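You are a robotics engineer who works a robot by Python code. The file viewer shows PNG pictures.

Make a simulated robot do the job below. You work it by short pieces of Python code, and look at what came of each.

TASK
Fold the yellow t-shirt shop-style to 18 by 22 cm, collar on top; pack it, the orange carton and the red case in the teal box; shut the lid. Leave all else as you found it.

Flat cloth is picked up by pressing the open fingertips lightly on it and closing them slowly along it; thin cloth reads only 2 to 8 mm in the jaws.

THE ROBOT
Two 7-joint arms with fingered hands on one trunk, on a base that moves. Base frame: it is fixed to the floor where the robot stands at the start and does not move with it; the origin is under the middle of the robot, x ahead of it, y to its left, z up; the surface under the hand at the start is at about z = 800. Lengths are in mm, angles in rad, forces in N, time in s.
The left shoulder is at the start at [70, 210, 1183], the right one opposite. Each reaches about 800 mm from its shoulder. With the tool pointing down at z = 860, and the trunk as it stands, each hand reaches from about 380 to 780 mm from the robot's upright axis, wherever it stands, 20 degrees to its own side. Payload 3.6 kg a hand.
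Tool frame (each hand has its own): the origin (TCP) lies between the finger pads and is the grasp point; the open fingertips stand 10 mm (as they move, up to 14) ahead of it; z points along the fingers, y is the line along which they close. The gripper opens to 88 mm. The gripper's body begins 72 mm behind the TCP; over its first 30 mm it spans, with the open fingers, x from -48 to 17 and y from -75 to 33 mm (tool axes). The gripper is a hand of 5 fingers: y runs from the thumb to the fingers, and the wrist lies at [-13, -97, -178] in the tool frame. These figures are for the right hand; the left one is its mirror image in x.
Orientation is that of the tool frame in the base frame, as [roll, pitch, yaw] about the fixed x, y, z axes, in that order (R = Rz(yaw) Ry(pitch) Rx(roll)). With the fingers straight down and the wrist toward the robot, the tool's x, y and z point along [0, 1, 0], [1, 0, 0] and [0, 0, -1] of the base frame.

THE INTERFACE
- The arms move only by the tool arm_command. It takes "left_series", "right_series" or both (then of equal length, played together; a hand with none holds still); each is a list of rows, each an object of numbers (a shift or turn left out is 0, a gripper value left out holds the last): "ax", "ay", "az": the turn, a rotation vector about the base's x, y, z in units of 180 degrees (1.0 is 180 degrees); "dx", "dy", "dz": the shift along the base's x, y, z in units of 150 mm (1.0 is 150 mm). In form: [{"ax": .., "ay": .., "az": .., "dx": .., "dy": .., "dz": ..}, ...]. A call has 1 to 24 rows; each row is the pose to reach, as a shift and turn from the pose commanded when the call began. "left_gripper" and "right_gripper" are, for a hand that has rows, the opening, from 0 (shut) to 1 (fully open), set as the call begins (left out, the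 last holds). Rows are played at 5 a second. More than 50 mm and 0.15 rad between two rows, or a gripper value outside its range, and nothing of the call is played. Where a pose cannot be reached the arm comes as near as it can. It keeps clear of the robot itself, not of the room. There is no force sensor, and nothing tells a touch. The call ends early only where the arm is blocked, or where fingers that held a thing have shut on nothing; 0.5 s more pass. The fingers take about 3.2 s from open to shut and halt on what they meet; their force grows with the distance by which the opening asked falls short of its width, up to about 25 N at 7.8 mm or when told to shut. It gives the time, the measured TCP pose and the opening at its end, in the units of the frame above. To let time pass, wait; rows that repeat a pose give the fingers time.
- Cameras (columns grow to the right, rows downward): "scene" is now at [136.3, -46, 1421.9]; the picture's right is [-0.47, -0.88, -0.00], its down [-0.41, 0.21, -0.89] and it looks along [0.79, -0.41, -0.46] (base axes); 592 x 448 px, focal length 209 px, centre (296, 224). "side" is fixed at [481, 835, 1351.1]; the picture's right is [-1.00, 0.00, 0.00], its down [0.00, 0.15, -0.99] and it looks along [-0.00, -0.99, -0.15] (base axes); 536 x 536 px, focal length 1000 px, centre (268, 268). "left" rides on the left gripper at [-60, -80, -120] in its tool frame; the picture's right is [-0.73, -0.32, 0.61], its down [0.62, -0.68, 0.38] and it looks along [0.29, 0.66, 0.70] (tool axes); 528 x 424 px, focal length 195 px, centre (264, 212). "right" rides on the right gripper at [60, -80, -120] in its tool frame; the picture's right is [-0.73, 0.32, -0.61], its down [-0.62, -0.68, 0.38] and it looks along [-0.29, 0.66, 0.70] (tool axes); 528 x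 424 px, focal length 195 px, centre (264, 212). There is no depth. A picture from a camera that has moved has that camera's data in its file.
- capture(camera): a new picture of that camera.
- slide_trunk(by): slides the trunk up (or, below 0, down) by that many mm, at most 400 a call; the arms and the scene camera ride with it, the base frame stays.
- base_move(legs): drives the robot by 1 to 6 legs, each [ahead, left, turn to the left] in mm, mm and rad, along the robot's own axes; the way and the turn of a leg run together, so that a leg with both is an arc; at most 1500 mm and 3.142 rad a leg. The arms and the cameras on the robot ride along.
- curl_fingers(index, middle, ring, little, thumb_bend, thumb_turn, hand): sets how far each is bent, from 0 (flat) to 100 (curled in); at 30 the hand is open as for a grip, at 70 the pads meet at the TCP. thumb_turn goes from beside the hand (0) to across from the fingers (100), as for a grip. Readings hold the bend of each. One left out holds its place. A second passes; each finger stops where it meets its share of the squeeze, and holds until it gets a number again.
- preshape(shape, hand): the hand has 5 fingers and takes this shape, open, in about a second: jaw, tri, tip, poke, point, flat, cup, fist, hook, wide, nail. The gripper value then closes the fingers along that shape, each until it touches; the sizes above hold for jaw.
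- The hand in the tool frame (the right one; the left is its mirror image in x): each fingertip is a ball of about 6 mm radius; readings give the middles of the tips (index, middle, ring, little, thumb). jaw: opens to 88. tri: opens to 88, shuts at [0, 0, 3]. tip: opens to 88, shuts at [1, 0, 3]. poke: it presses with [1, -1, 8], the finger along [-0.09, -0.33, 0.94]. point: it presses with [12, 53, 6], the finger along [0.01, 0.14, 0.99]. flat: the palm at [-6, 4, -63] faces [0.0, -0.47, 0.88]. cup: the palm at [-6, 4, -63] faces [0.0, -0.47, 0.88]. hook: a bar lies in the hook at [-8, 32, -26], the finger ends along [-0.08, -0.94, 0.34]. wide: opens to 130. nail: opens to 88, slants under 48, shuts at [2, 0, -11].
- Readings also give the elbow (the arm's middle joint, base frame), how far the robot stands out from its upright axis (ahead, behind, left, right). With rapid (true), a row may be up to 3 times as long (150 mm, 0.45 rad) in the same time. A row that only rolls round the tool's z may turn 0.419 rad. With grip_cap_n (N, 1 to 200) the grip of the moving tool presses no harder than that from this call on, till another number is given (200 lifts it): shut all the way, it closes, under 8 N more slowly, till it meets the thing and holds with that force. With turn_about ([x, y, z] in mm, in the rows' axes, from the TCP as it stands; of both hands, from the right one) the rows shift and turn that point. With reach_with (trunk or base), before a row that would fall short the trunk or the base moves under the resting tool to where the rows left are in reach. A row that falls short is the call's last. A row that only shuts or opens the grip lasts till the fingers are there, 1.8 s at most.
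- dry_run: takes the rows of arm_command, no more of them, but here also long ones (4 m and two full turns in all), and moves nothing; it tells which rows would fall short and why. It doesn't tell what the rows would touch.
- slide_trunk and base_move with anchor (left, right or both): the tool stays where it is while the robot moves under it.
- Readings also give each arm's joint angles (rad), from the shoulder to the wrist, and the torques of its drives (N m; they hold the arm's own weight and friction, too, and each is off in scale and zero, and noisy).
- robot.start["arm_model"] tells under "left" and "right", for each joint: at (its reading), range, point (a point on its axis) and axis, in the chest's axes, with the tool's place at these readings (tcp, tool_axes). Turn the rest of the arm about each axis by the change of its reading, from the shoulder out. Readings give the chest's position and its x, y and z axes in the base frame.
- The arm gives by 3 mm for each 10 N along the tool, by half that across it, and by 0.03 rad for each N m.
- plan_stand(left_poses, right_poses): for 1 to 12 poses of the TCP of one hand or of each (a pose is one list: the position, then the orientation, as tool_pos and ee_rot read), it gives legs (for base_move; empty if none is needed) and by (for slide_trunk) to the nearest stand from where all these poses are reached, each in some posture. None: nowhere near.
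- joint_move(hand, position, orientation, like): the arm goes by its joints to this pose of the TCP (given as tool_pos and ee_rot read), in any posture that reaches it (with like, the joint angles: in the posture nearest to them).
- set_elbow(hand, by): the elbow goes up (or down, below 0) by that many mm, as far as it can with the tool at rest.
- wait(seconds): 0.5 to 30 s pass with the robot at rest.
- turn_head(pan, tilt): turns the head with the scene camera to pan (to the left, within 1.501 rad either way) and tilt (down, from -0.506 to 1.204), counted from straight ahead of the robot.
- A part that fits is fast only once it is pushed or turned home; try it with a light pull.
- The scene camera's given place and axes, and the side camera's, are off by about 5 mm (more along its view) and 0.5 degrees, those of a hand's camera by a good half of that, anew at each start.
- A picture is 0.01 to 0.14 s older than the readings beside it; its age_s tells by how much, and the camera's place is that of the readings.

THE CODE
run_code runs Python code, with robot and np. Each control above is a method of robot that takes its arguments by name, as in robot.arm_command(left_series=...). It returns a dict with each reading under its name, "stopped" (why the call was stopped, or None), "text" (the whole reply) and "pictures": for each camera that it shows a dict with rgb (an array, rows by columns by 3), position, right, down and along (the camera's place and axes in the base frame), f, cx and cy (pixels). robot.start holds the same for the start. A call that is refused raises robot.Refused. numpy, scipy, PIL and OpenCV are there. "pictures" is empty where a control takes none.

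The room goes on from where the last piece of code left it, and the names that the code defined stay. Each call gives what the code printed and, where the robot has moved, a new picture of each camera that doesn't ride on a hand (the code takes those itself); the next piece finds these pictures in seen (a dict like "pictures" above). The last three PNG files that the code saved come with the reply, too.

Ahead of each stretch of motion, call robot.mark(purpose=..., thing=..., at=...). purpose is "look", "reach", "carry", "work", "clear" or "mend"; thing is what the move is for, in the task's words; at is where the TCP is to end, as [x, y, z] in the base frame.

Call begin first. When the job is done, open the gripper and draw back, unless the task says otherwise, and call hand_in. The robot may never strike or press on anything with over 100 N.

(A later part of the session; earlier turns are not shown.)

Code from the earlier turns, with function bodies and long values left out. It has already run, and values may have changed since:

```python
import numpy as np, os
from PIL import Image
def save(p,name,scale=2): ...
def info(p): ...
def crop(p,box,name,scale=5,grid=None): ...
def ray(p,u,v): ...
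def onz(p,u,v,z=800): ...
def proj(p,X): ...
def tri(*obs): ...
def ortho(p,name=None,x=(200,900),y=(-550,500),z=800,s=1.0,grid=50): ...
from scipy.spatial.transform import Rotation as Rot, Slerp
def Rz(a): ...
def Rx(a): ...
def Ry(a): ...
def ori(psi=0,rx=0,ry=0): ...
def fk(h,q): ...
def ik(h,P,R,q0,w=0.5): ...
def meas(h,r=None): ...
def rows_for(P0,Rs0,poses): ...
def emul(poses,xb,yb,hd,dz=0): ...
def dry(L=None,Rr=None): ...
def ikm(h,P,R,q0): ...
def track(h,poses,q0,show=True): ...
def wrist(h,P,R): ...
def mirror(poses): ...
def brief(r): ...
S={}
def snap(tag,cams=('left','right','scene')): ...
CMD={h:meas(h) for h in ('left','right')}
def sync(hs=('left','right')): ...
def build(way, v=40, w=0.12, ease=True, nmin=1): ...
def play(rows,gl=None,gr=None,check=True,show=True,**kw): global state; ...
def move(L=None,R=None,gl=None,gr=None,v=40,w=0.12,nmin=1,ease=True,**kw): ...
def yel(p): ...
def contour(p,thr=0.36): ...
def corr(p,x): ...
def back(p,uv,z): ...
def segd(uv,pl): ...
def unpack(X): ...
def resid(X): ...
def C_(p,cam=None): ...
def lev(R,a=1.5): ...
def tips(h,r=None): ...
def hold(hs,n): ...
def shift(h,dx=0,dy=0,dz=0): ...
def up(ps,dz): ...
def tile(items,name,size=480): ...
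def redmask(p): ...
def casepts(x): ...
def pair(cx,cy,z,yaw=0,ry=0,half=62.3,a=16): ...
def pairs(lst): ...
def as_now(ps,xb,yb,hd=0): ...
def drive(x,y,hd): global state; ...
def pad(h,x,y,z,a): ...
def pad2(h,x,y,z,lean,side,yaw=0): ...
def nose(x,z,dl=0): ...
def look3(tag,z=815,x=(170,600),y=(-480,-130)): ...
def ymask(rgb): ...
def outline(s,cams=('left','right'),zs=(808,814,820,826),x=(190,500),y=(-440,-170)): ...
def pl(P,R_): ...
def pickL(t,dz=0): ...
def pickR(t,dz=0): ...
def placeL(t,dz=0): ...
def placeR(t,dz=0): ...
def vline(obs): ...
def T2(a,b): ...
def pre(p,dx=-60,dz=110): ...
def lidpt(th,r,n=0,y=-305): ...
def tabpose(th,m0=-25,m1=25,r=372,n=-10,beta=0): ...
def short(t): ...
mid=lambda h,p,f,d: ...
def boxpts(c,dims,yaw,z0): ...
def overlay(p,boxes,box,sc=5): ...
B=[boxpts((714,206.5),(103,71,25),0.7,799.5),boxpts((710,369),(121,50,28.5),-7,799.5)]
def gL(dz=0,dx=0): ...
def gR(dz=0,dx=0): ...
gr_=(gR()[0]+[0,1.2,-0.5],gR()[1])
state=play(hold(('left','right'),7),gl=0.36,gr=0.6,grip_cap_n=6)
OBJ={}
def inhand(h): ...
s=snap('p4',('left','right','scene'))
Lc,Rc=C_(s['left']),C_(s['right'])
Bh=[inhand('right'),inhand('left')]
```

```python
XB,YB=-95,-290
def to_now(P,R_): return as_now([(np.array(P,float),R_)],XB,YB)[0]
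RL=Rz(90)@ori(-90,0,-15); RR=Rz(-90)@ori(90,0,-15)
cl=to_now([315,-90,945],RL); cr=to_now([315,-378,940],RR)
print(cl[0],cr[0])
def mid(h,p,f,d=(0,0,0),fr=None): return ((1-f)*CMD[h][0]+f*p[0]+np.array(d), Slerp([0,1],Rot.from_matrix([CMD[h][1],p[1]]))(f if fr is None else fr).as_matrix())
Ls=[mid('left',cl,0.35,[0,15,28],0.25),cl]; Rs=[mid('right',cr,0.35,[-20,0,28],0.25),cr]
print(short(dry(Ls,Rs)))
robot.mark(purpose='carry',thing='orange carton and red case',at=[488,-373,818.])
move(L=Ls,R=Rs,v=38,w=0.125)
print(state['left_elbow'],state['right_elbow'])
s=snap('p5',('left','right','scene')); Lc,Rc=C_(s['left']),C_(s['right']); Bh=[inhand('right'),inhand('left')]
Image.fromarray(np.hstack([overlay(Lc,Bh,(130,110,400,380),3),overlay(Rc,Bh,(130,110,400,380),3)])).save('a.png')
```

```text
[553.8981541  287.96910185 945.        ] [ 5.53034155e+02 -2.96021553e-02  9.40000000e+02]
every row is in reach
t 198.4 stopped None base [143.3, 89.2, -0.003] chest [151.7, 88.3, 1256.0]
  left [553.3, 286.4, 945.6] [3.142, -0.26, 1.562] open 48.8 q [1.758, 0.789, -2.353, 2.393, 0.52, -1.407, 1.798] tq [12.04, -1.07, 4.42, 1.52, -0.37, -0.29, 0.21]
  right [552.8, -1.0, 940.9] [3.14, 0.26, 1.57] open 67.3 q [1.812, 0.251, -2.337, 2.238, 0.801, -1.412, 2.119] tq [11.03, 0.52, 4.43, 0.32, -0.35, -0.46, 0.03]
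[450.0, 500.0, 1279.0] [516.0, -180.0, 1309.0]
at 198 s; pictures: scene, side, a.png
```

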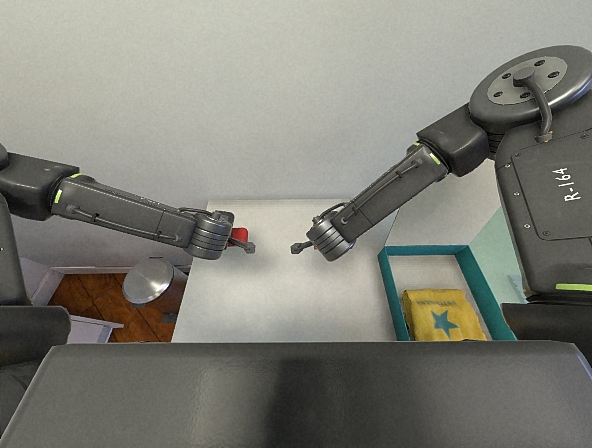

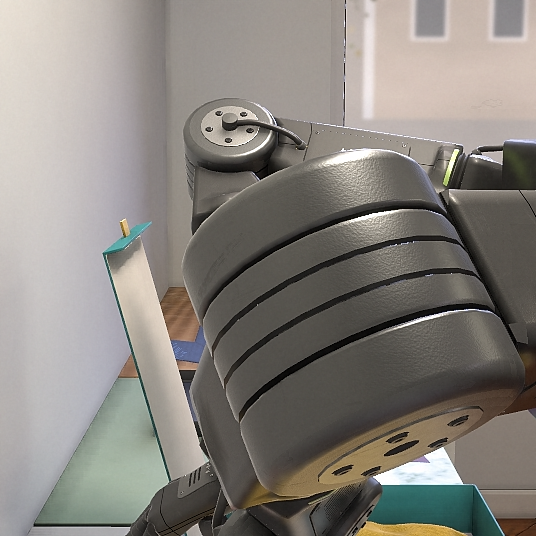

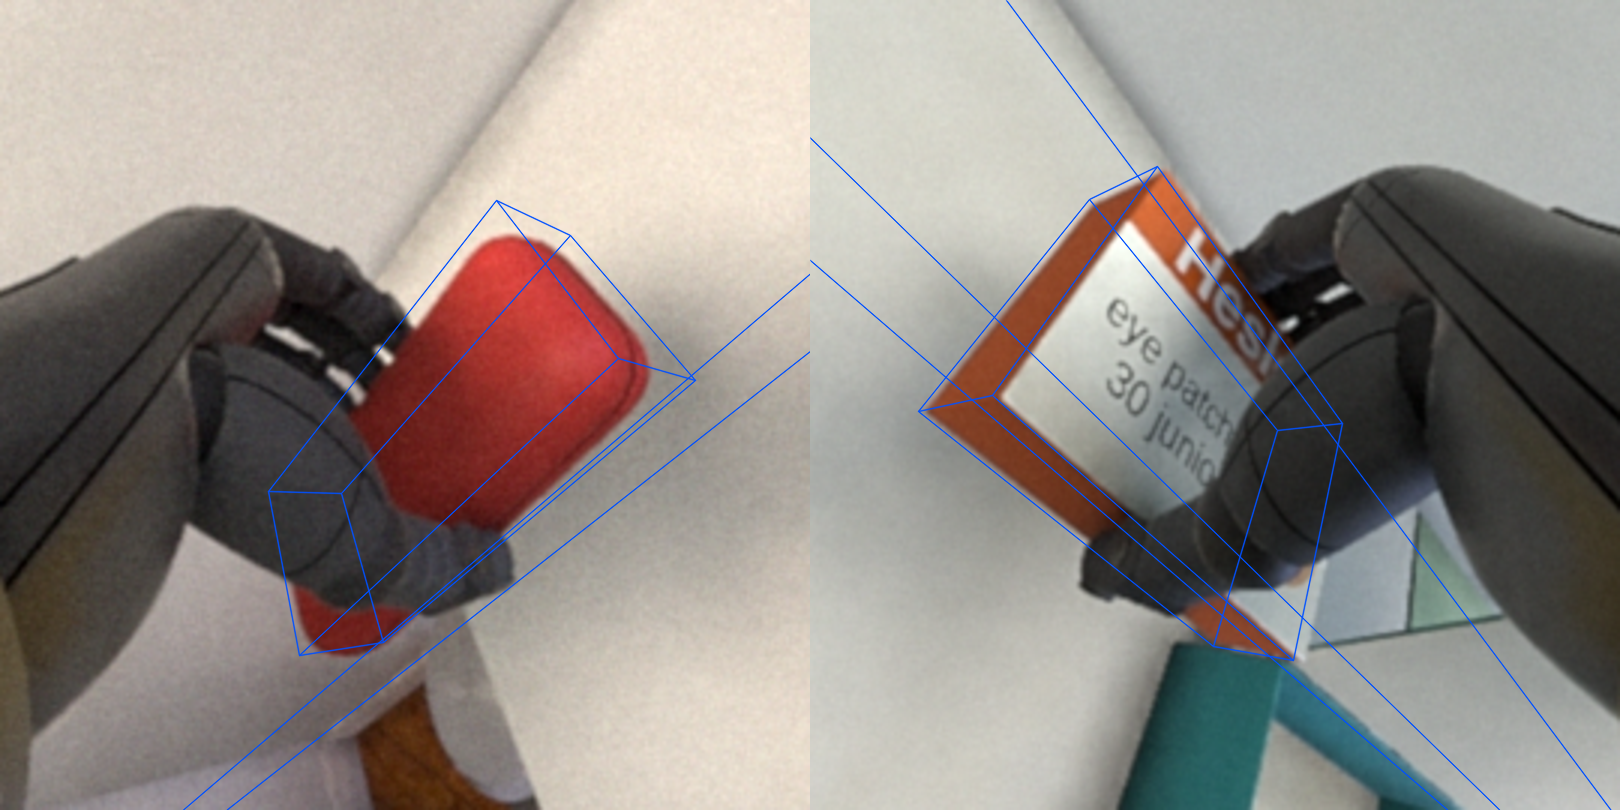

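```python
drive(XB,YB,0.0)
s=snap('q0',('left','right','scene','side')); ims=[]
for k in('left','right','scene'):
    ortho(C_(s[k]),'/tmp/o.bmp',x=(170,600),y=(-480,-130),z=868,s=1.5,grid=20); ims.append(np.array(Image.open('/tmp/o.bmp')))
Image.fromarray(np.hstack(ims)).save('c.png')
Image.fromarray(np.hstack([s['left']['rgb'],s['right']['rgb']]).astype(np.uint8)).resize((1584,636),Image.LANCZOS).save('a.png')
```

```text
t 201.7 stopped None base [-88.6, -310.9, 0.014] chest [-84.8, -312.1, 1256.0]
  left [313.8, -106.9, 945.9] [-3.14, -0.264, 1.584] open 47.4 q [1.756, 0.785, -2.349, 2.388, 0.529, -1.408, 1.798] tq [11.25, -0.96, 4.06, 1.39, -0.35, -0.24, 0.21]
  right [317.8, -394.1, 941.1] [3.138, 0.26, 1.587] open 66.2 q [1.812, 0.25, -2.337, 2.238, 0.801, -1.414, 2.119] tq [11.03, 0.26, 4.04, 0.04, -0.39, -0.39, -0.02]
at 202 s; pictures: scene, side, c.png, a.png
```

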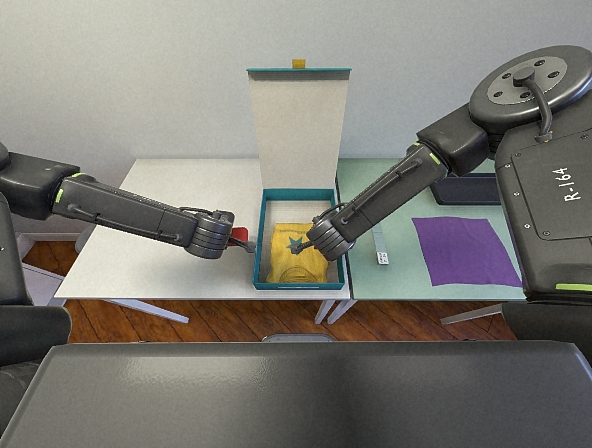

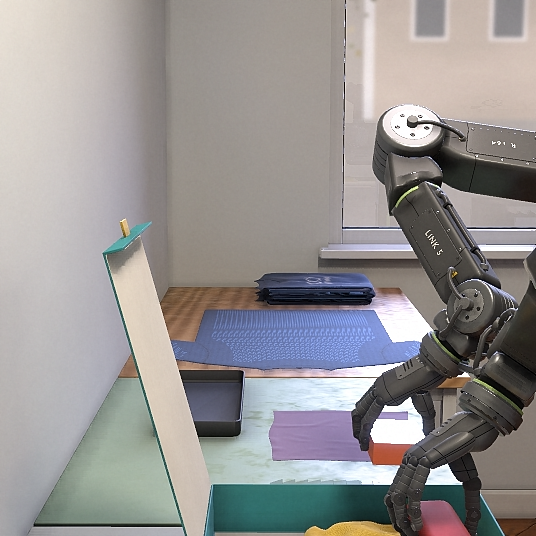

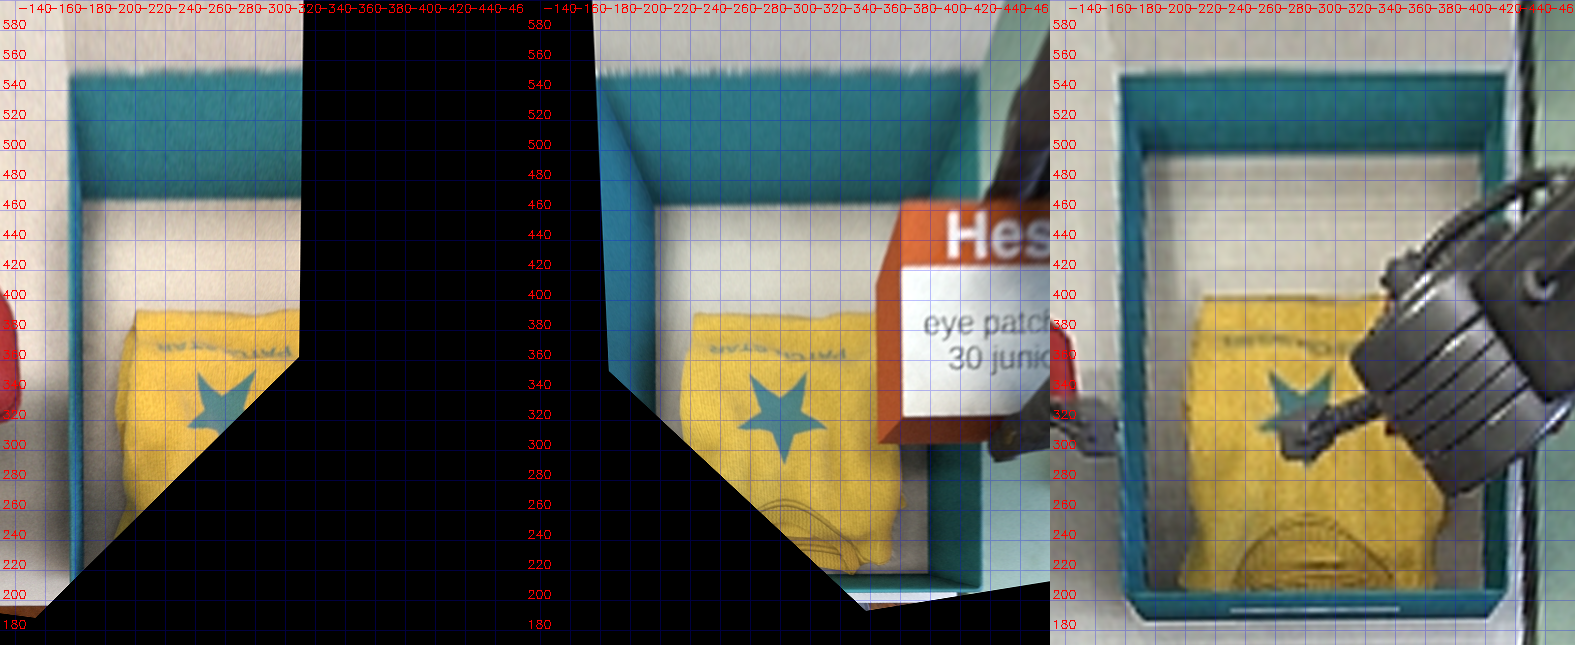

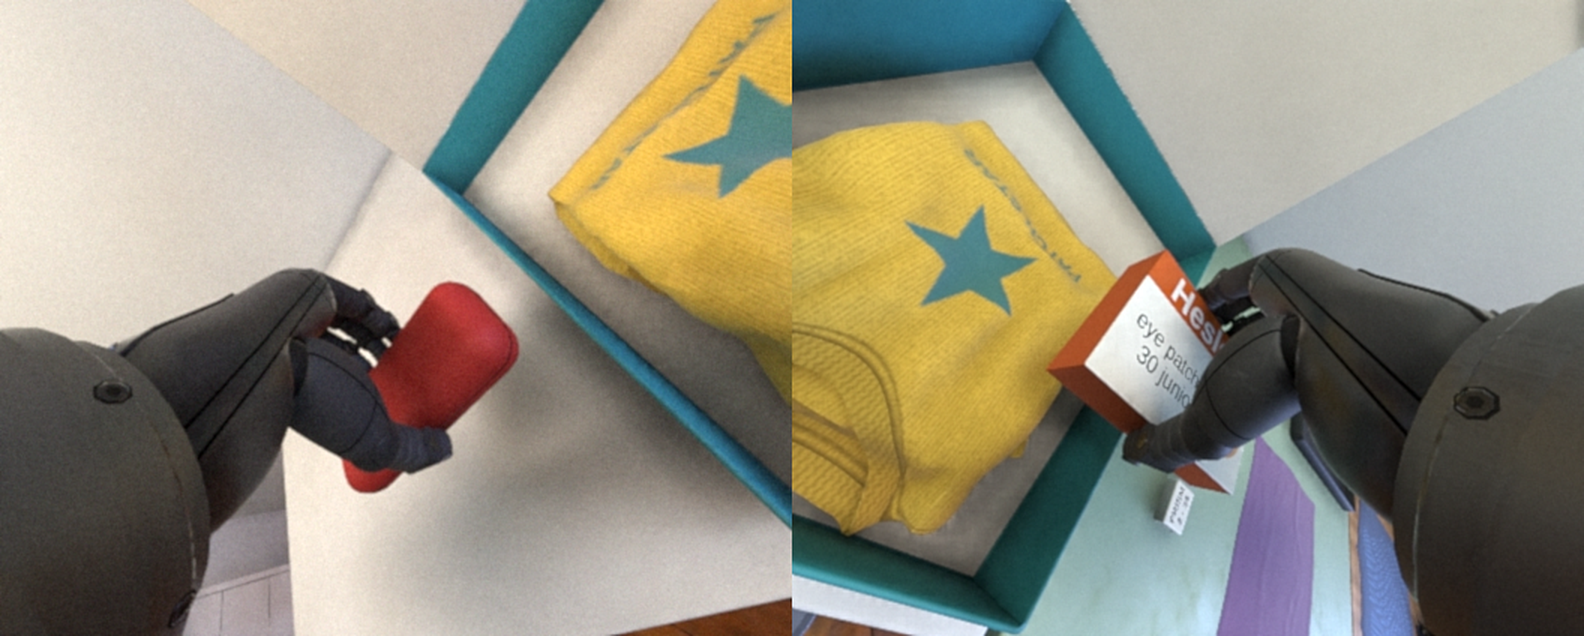

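```python
def pR(dz=0,dx=0,dy=0): return (np.array([486+dx,-369+dy,817.+dz]),RR)
def pL(dz=0,dx=0,dy=0): return (np.array([488+dx,-252+dy,821.+dz]),RL)
robot.mark(purpose='carry',thing='orange carton',at=[486,-369,817.])
move(L=[pL(125,-100,152),pL(122,-45,152),pL(120,-30,152)],R=[pR(120,-90,-8),pR(100,-15,0),pR(62)],v=38)
s=snap('q1',('left','right','scene','side')); Lc,Rc=C_(s['left']),C_(s['right'])
BOXI=boxpts((380,-306.2),(342,252.5,66),0,802)
P,R_=pR(); tgt=P+OBJ['right']@R_.T; print(tgt.round(1))
Image.fromarray(np.hstack([overlay(Rc,[BOXI[[1,1,2,2,5,5,6,6]],inhand('right'),tgt],(0,0,528,424),2),overlay(C_(s['scene']),[BOXI,tgt],(240,170,346,276),8)])).save('a.png')
```

```text
t 203.6 stopped None base [-88.6, -311.0, 0.014] chest [-83.5, -311.3, 1255.5]
  left [457.9, -99.4, 940.9] [-3.138, -0.264, 1.575] open 47.4 q [1.667, 0.703, -2.149, 1.859, 0.712, -1.126, 1.433] tq [14.49, 0.36, 5.58, 0.25, -0.54, -0.1, 0.26]
  right [485.9, -368.2, 878.7] [-3.138, 0.264, 1.573] open 67.3 q [1.496, 0.215, -2.138, 1.457, 0.787, -1.154, 1.576] tq [13.45, 0.53, 5.12, -0.78, -0.54, -0.12, 0.06]
[[ 450.  -320.4  801.5]
 [ 450.2 -423.4  801.3]
 [ 521.2 -423.3  801.1]
 [ 521.  -320.3  801.3]
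 [ 450.1 -320.5  826.5]
 [ 450.3 -423.5  826.3]
 [ 521.3 -423.4  826.1]
 [ 521.1 -320.4  826.3]]
at 204 s; pictures: scene, side, a.png
```

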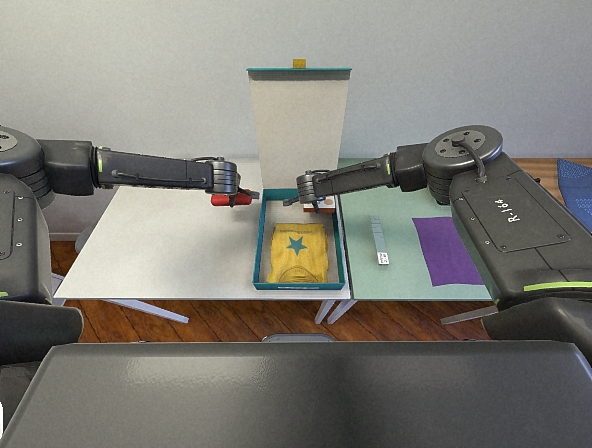

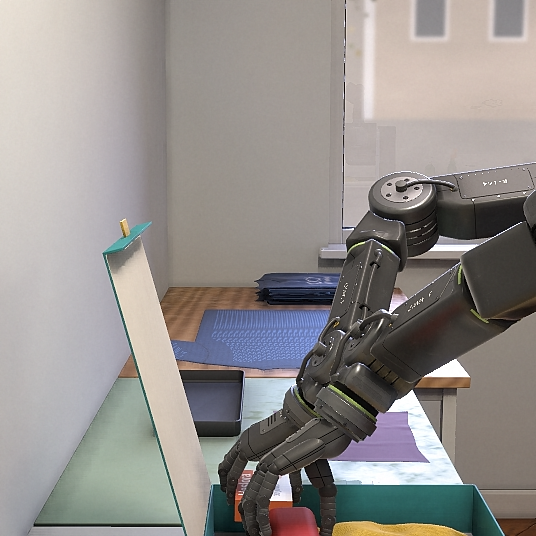

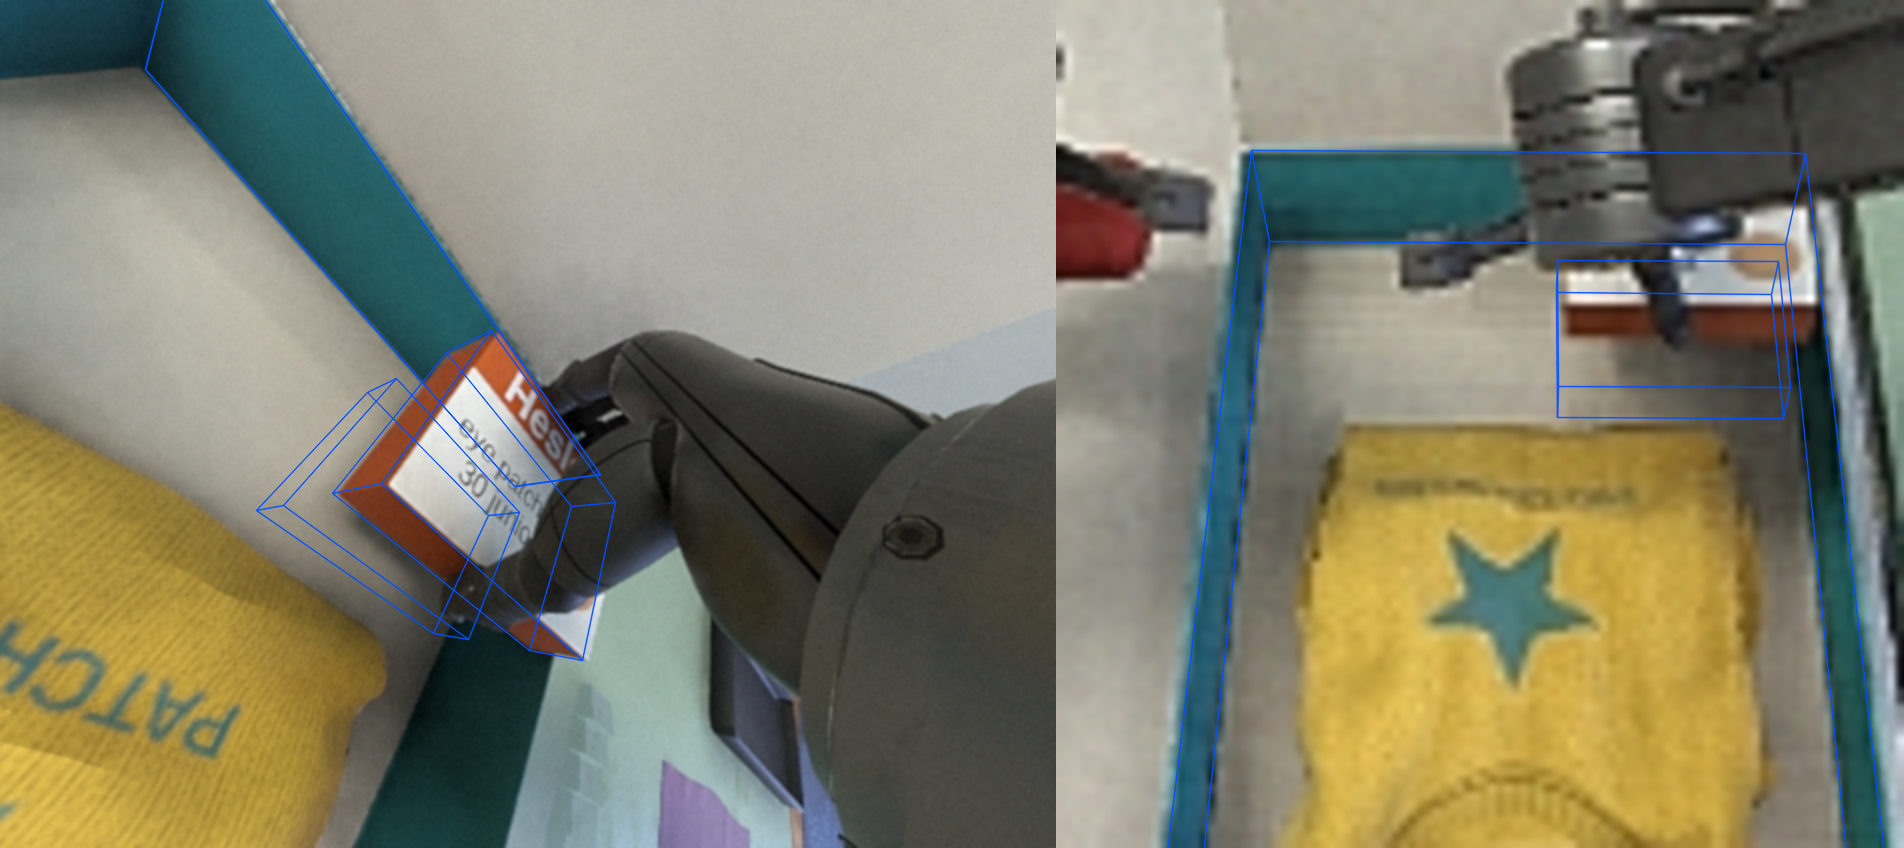

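```python
move(R=[pR(20),pR(0.3)],v=16)
s=snap('q2',('right',)); a=overlay(C_(s['right']),[BOXI[[1,1,2,2,5,5,6,6]],tgt],(100,60,400,380),3)
robot.mark(purpose='clear',thing='orange carton',at=[486,-369,900.])
state=play(hold(('right',),3),gr=0.95)
print(tips('right'))
s=snap('q3',('right',)); b=overlay(C_(s['right']),[BOXI[[1,1,2,2,5,5,6,6]],tgt],(100,60,400,380),3)
Image.fromarray(np.hstack([a,b])).save('a.png')
```

```text
t 205.0 stopped None base [-88.6, -311.0, 0.014] chest [-83.5, -311.5, 1256.2]
  left [457.8, -99.5, 940.8] [-3.138, -0.264, 1.575] open 47.4 q [1.665, 0.703, -2.15, 1.859, 0.709, -1.126, 1.435] tq [14.39, -0.55, 5.52, -0.25, -0.5, -0.15, 0.25]
  right [486.6, -368.3, 818.5] [-3.138, 0.264, 1.573] open 67.3 q [1.285, 0.197, -2.04, 1.283, 0.634, -1.124, 1.522] tq [11.71, -0.85, 4.65, 0.01, -0.27, -0.04, -0.04]
t 207.0 stopped None base [-88.6, -311.0, 0.014] chest [-83.5, -311.3, 1256.1]
  left [457.9, -99.4, 940.7] [-3.138, -0.264, 1.575] open 47.4 q [1.665, 0.703, -2.15, 1.859, 0.709, -1.126, 1.435] tq [15.17, 0.01, 5.72, 0.12, -0.46, -0.17, 0.24]
  right [486.7, -368.6, 816.7] [-3.14, 0.264, 1.573] open 79.9 q [1.281, 0.195, -2.042, 1.279, 0.63, -1.121, 1.524] tq [13.6, -0.65, 4.92, 0.24, -0.38, -0.21, 0.03]
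[[ 534.  -364.9  812.4]
 [ 534.5 -378.3  816.3]
 [ 535.5 -390.2  822.2]
 [ 532.6 -398.9  840.1]
 [ 439.1 -369.1  814.8]]
at 207 s; pictures: scene, side, a.png
```

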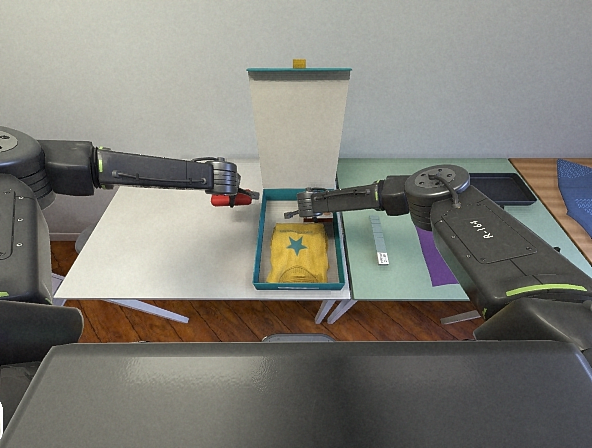

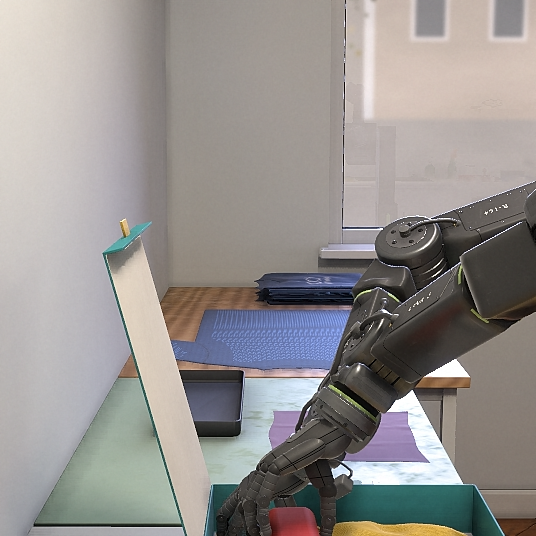

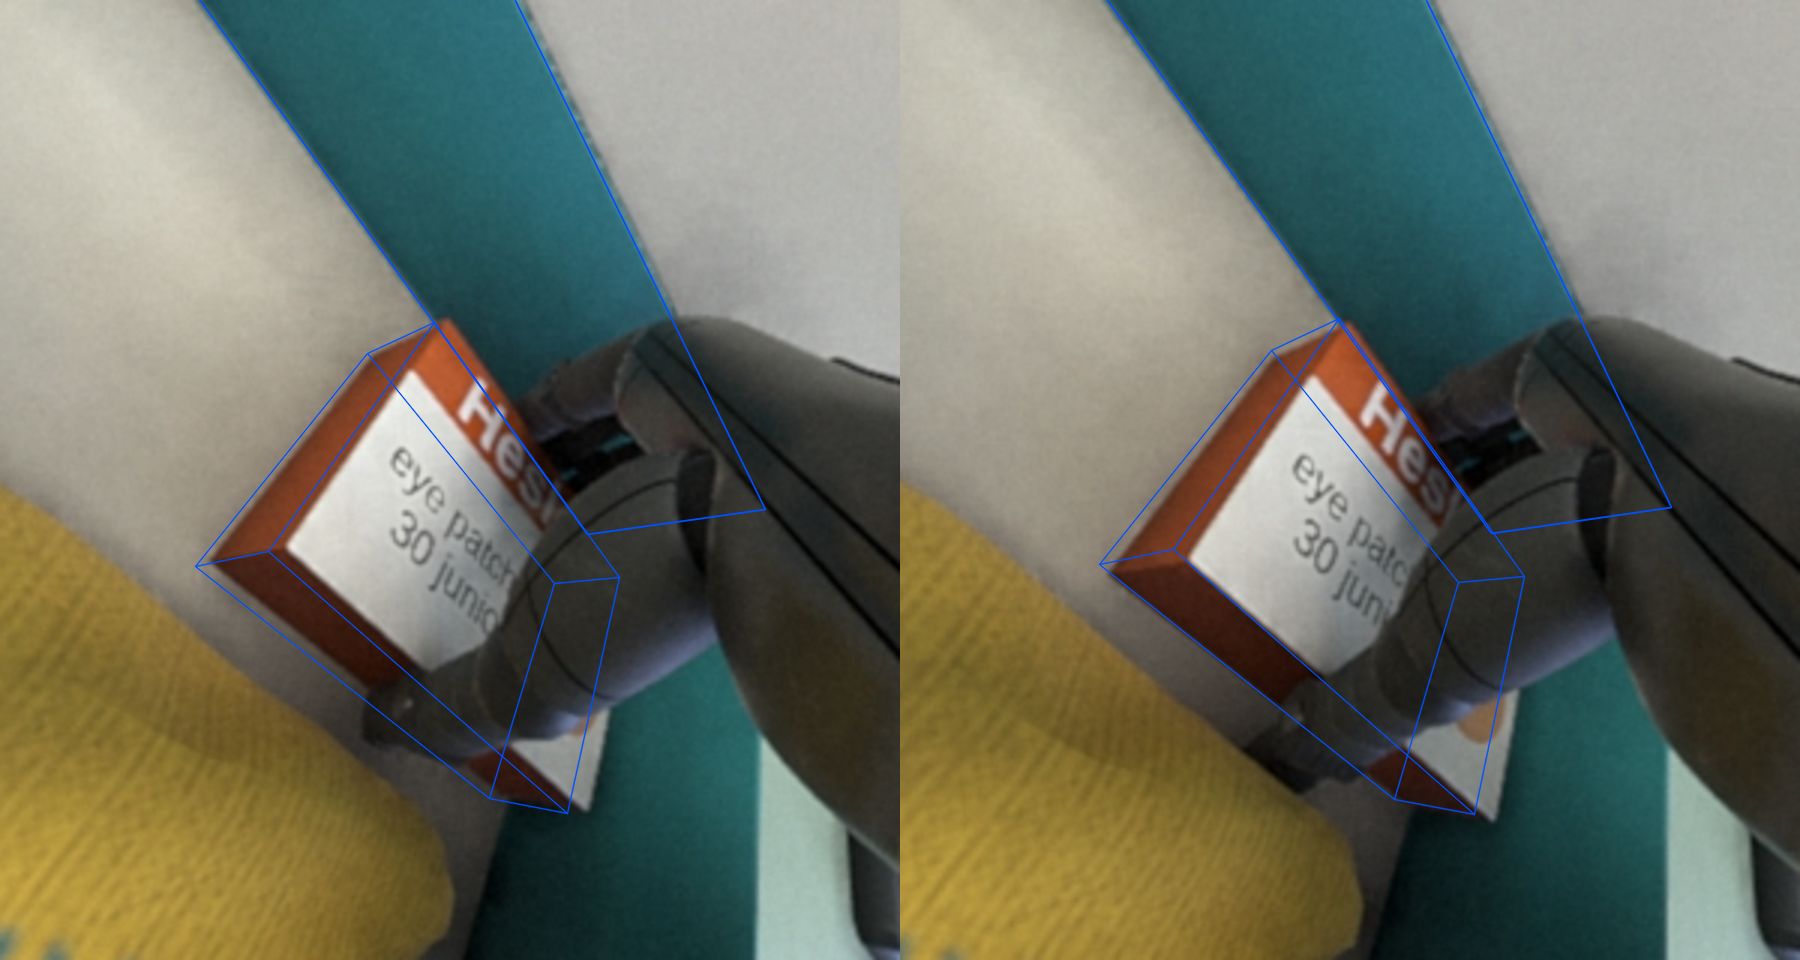

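```python
robot.mark(purpose='carry',thing='red case',at=[488,-252,822.])
Rw=ori(0,0,-10)
Rs=[pR(40),pR(95,-4,-8),(np.array([474,-445,985.]),ori(0,-7,-5)),(np.array([470,-500,1050.]),Rw)]
Ls=[pL(120,-26,152),pL(116,-16,135),pL(105,-4,45),pL(60)]
print(short(dry(Ls,Rs)))
move(L=Ls,R=Rs,v=36)
s=snap('q4',('left','right','scene','side')); Lc,Rc=C_(s['left']),C_(s['right'])
P,R_=pL(1); tgl=P+OBJ['left']@R_.T; print(tgl.round(1))
Image.fromarray(np.hstack([overlay(Lc,[BOXI[[1,1,2,2,5,5,6,6]],inhand('left'),tgl,tgt],(0,0,528,424),2),overlay(C_(s['scene']),[BOXI,tgt,tgl],(240,170,346,276),8)])).save('a.png')
```

```text
every row is in reach
t 210.4 stopped None base [-88.6, -311.0, 0.014] chest [-83.6, -313.1, 1257.3]
  left [488.3, -250.8, 880.4] [3.14, -0.258, 1.569] open 48.5 q [1.445, 0.218, -2.065, 1.429, 0.745, -1.169, 1.515] tq [17.53, 0.63, 5.06, 0.24, -0.48, -0.17, 0.24]
  right [470.9, -499.9, 1049.0] [2.967, 0.0, 1.576] open 83.2 q [1.707, 0.953, -1.897, 2.056, 0.702, -1.077, 1.417] tq [10.52, -0.84, 6.47, 0.04, -0.51, 0.09, 0.04]
[[ 511.1 -309.7  802. ]
 [ 510.7 -188.7  802.2]
 [ 460.7 -188.9  802.4]
 [ 461.1 -309.9  802.2]
 [ 511.2 -309.8  830.5]
 [ 510.8 -188.8  830.7]
 [ 460.8 -188.9  830.9]
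 [ 461.2 -309.9  830.7]]
at 210 s; pictures: scene, side, a.png
```

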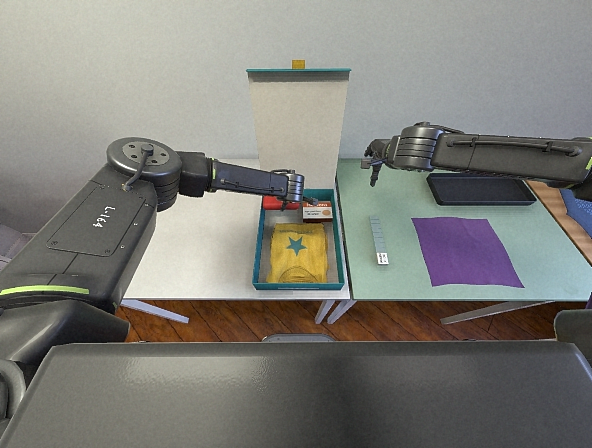

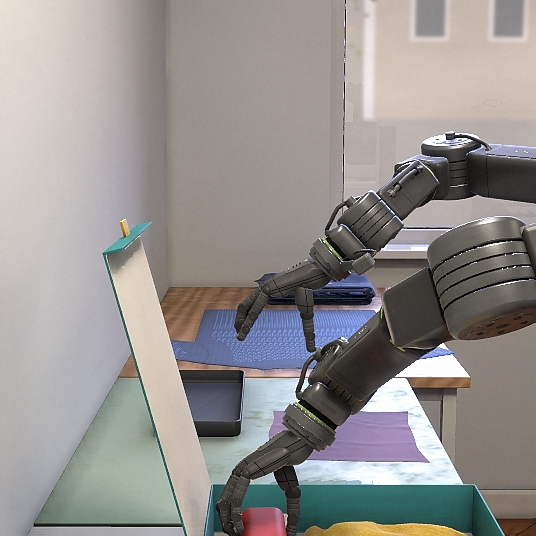

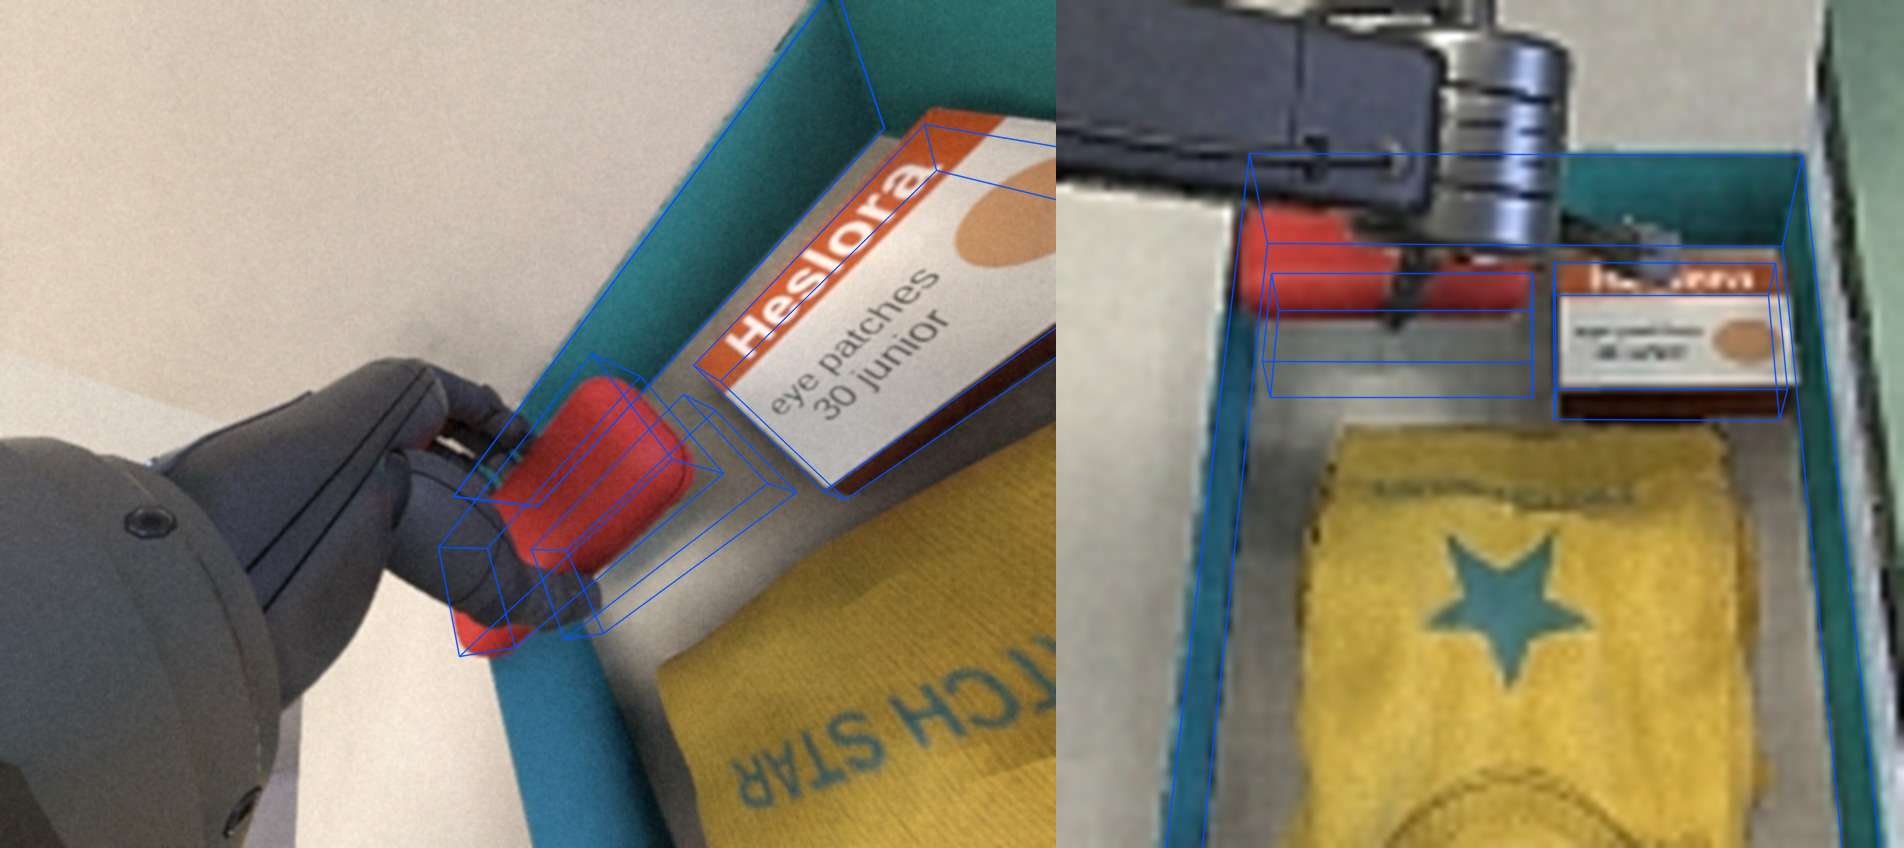

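```python
move(L=[pL(20,0,-2),pL(0.5,0,-2)],v=16)
robot.mark(purpose='clear',thing='red case',at=[488,-254,900.])
state=play(hold(('left',),3),gl=0.78)
s=snap('q5',('left','right','scene','side'))
a=overlay(C_(s['left']),[BOXI[[1,1,2,2,5,5,6,6]],tgl],(150,60,450,380),3)
Image.fromarray(a).save('a.png')
crop(s['side'],(90,205,170,275),'b.png',scale=12,grid=10)
crop(s['scene'],(240,50,360,90),'c.png',scale=12,grid=10)
```

```text
t 212.0 stopped None base [-88.6, -311.0, 0.014] chest [-84.2, -313.3, 1255.6]
  left [488.4, -253.1, 822.8] [3.142, -0.26, 1.571] open 48.8 q [1.3, 0.166, -2.053, 1.262, 0.654, -1.105, 1.508] tq [14.81, -1.17, 3.89, 0.38, -0.11, -0.01, 0.24]
  right [470.5, -500.0, 1049.1] [2.967, 0.0, 1.576] open 83.2 q [1.71, 0.955, -1.895, 2.056, 0.707, -1.077, 1.414] tq [10.6, -0.99, 6.52, -0.23, -0.43, 0.09, -0.01]
t 213.6 stopped None base [-88.6, -311.0, 0.014] chest [-83.8, -313.3, 1255.5]
  left [488.4, -253.1, 821.4] [-3.14, -0.26, 1.569] open 72.2 q [1.297, 0.164, -2.054, 1.26, 0.653, -1.103, 1.51] tq [16.7, -0.24, 4.6, -0.03, -0.41, -0.17, 0.23]
  right [470.7, -500.0, 1049.3] [2.967, 0.0, 1.576] open 83.2 q [1.71, 0.955, -1.894, 2.058, 0.709, -1.079, 1.414] tq [10.66, -0.55, 6.5, 0.01, -0.48, 0.12, 0.03]
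at 214 s; pictures: scene, side, a.png, b.png, c.png
```

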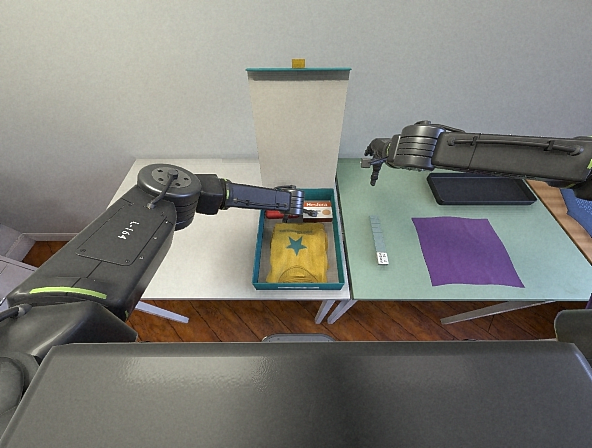

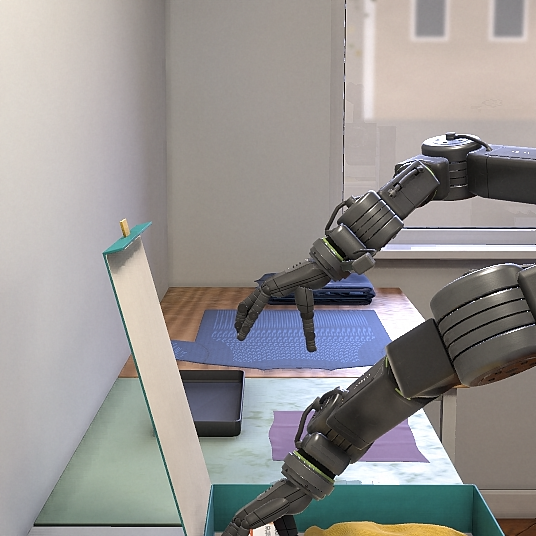

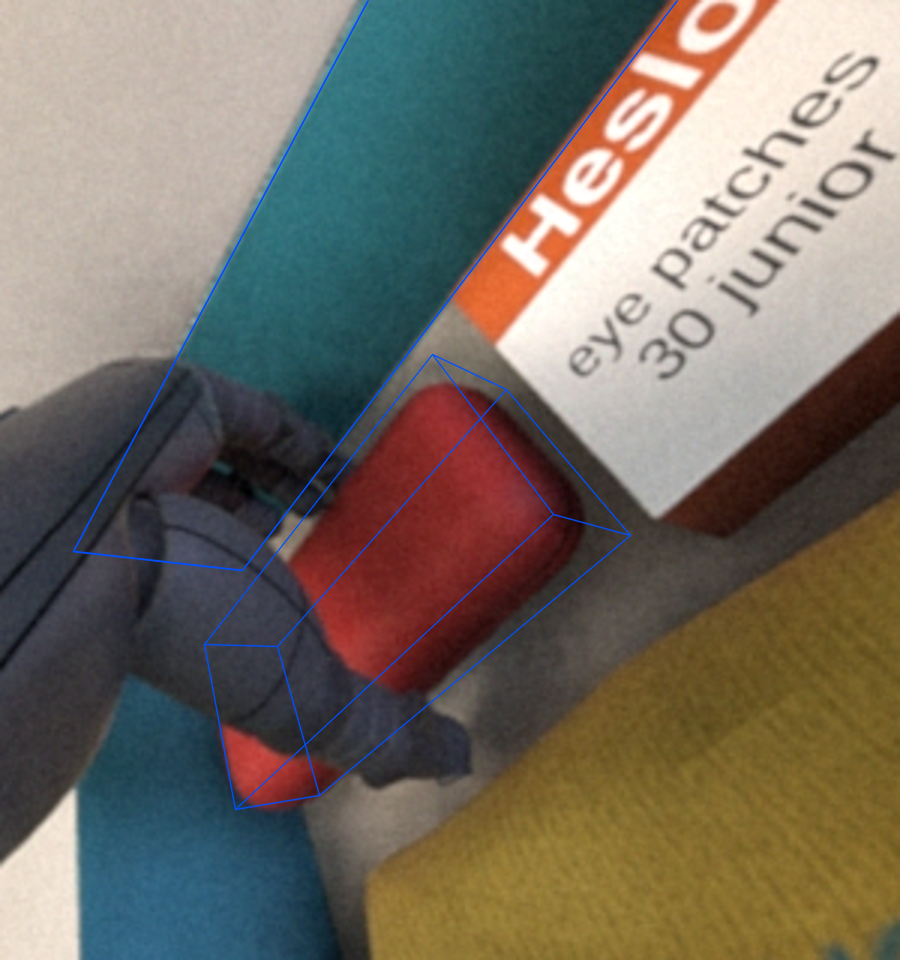

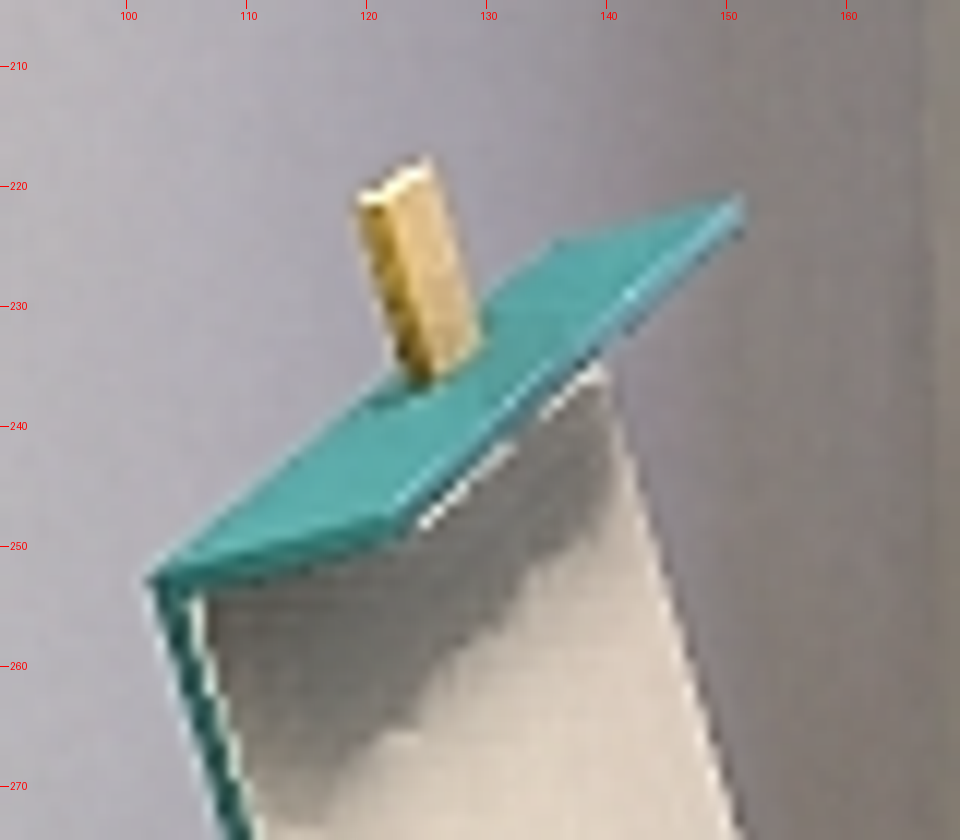

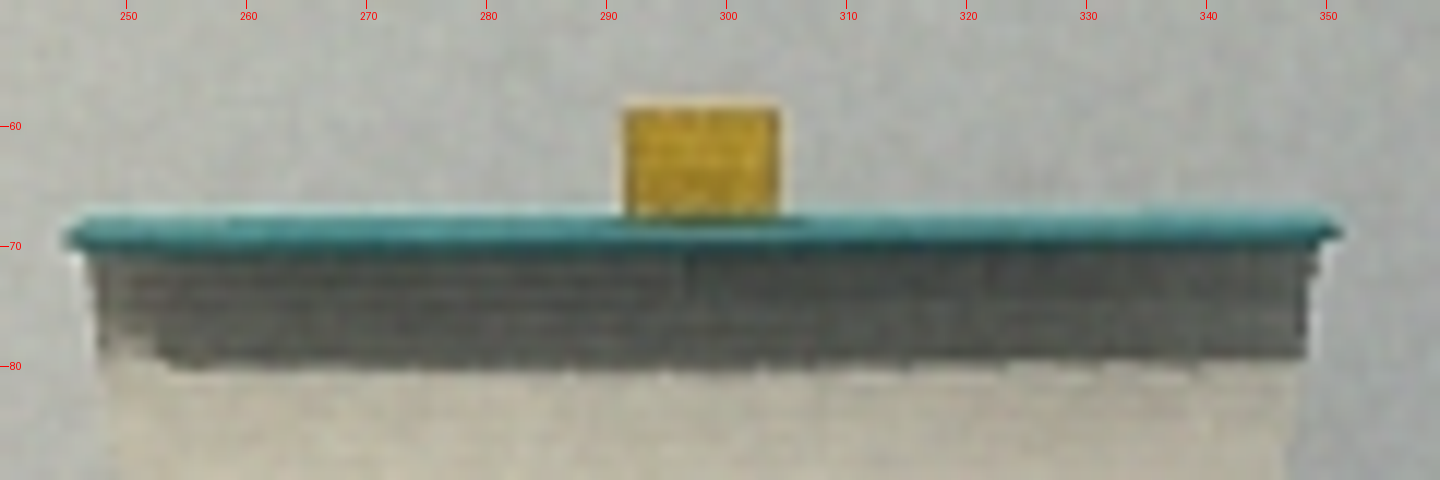

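```python
s=S['q5']; Sd,Sc=C_(s['side']),C_(s['scene'])
def ony(p,u,v,y):
    o,d=ray(p,u,v); return (o+d*(y-o[1])/d[1]).round(1)
sp=lambda a,b:(90+a/12,205+b/12); cp=lambda a,b:(240+a/12,50+b/12)
print('tab top L',tri((Sd,*sp(385,200)),(Sc,*cp(622,106))),'tab top R',tri((Sd,*sp(432,160)),(Sc,*cp(781,106))))
print('flap edge L',tri((Sd,*sp(400,525)),(Sc,*cp(65,238))),'flap edge R',tri((Sd,*sp(745,208)),(Sc,*cp(1343,232))))
for nm,a,y in[('tab top outer',(357,200),-290),('tab top inner',(385,197),-290),('tab base outer',(405,392),-290),('tab base inner',(435,385),-290),('lid top outer',(148,578),-177),('flap edge top',(395,513),-177),('lid top outer R',(560,240),-435),('lid outer low',(228,838),-177)]:
    print(nm,ony(Sd,*sp(*a),y))
crop(S['t4b']['side'],(170,470,240,536),'b.png',scale=12,grid=10)
crop(S['t4b']['side'],(450,470,520,536),'c.png',scale=12,grid=10)
for nm,u,v in[('far rim R',212.3,484.5),('near rim R',474.5,484.5)]: print(nm,ony(C_(S['t4b']['side']),u,v,-433))
```

```text
tab top L (array([ 643.7, -288. , 1230.7]), [0.1, 0.1]) tab top R (array([ 643.7, -320. , 1231. ]), [0.2, 0.2])
flap edge L (array([ 626.2, -174.4, 1215.1]), [0.1, 0.1]) flap edge R (array([ 627.2, -434.2, 1214.7]), [0.2, 0.2])
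tab top outer [ 646.6 -290.  1230.5]
tab top inner [ 644.  -290.  1230.7]
tab base outer [ 642.4 -290.  1212.4]
tab base inner [ 639.6 -290.  1213.1]
lid top outer [ 648.  -177.  1210.3]
flap edge top [ 627.1 -177.  1215.9]
lid top outer R [ 646.8 -435.  1211. ]
lid outer low [ 641.8 -177.  1188.1]
far rim R [ 553.2 -433.   868.1]
near rim R [ 208.  -433.   868.7]
at 214 s; pictures: b.png, c.png
```

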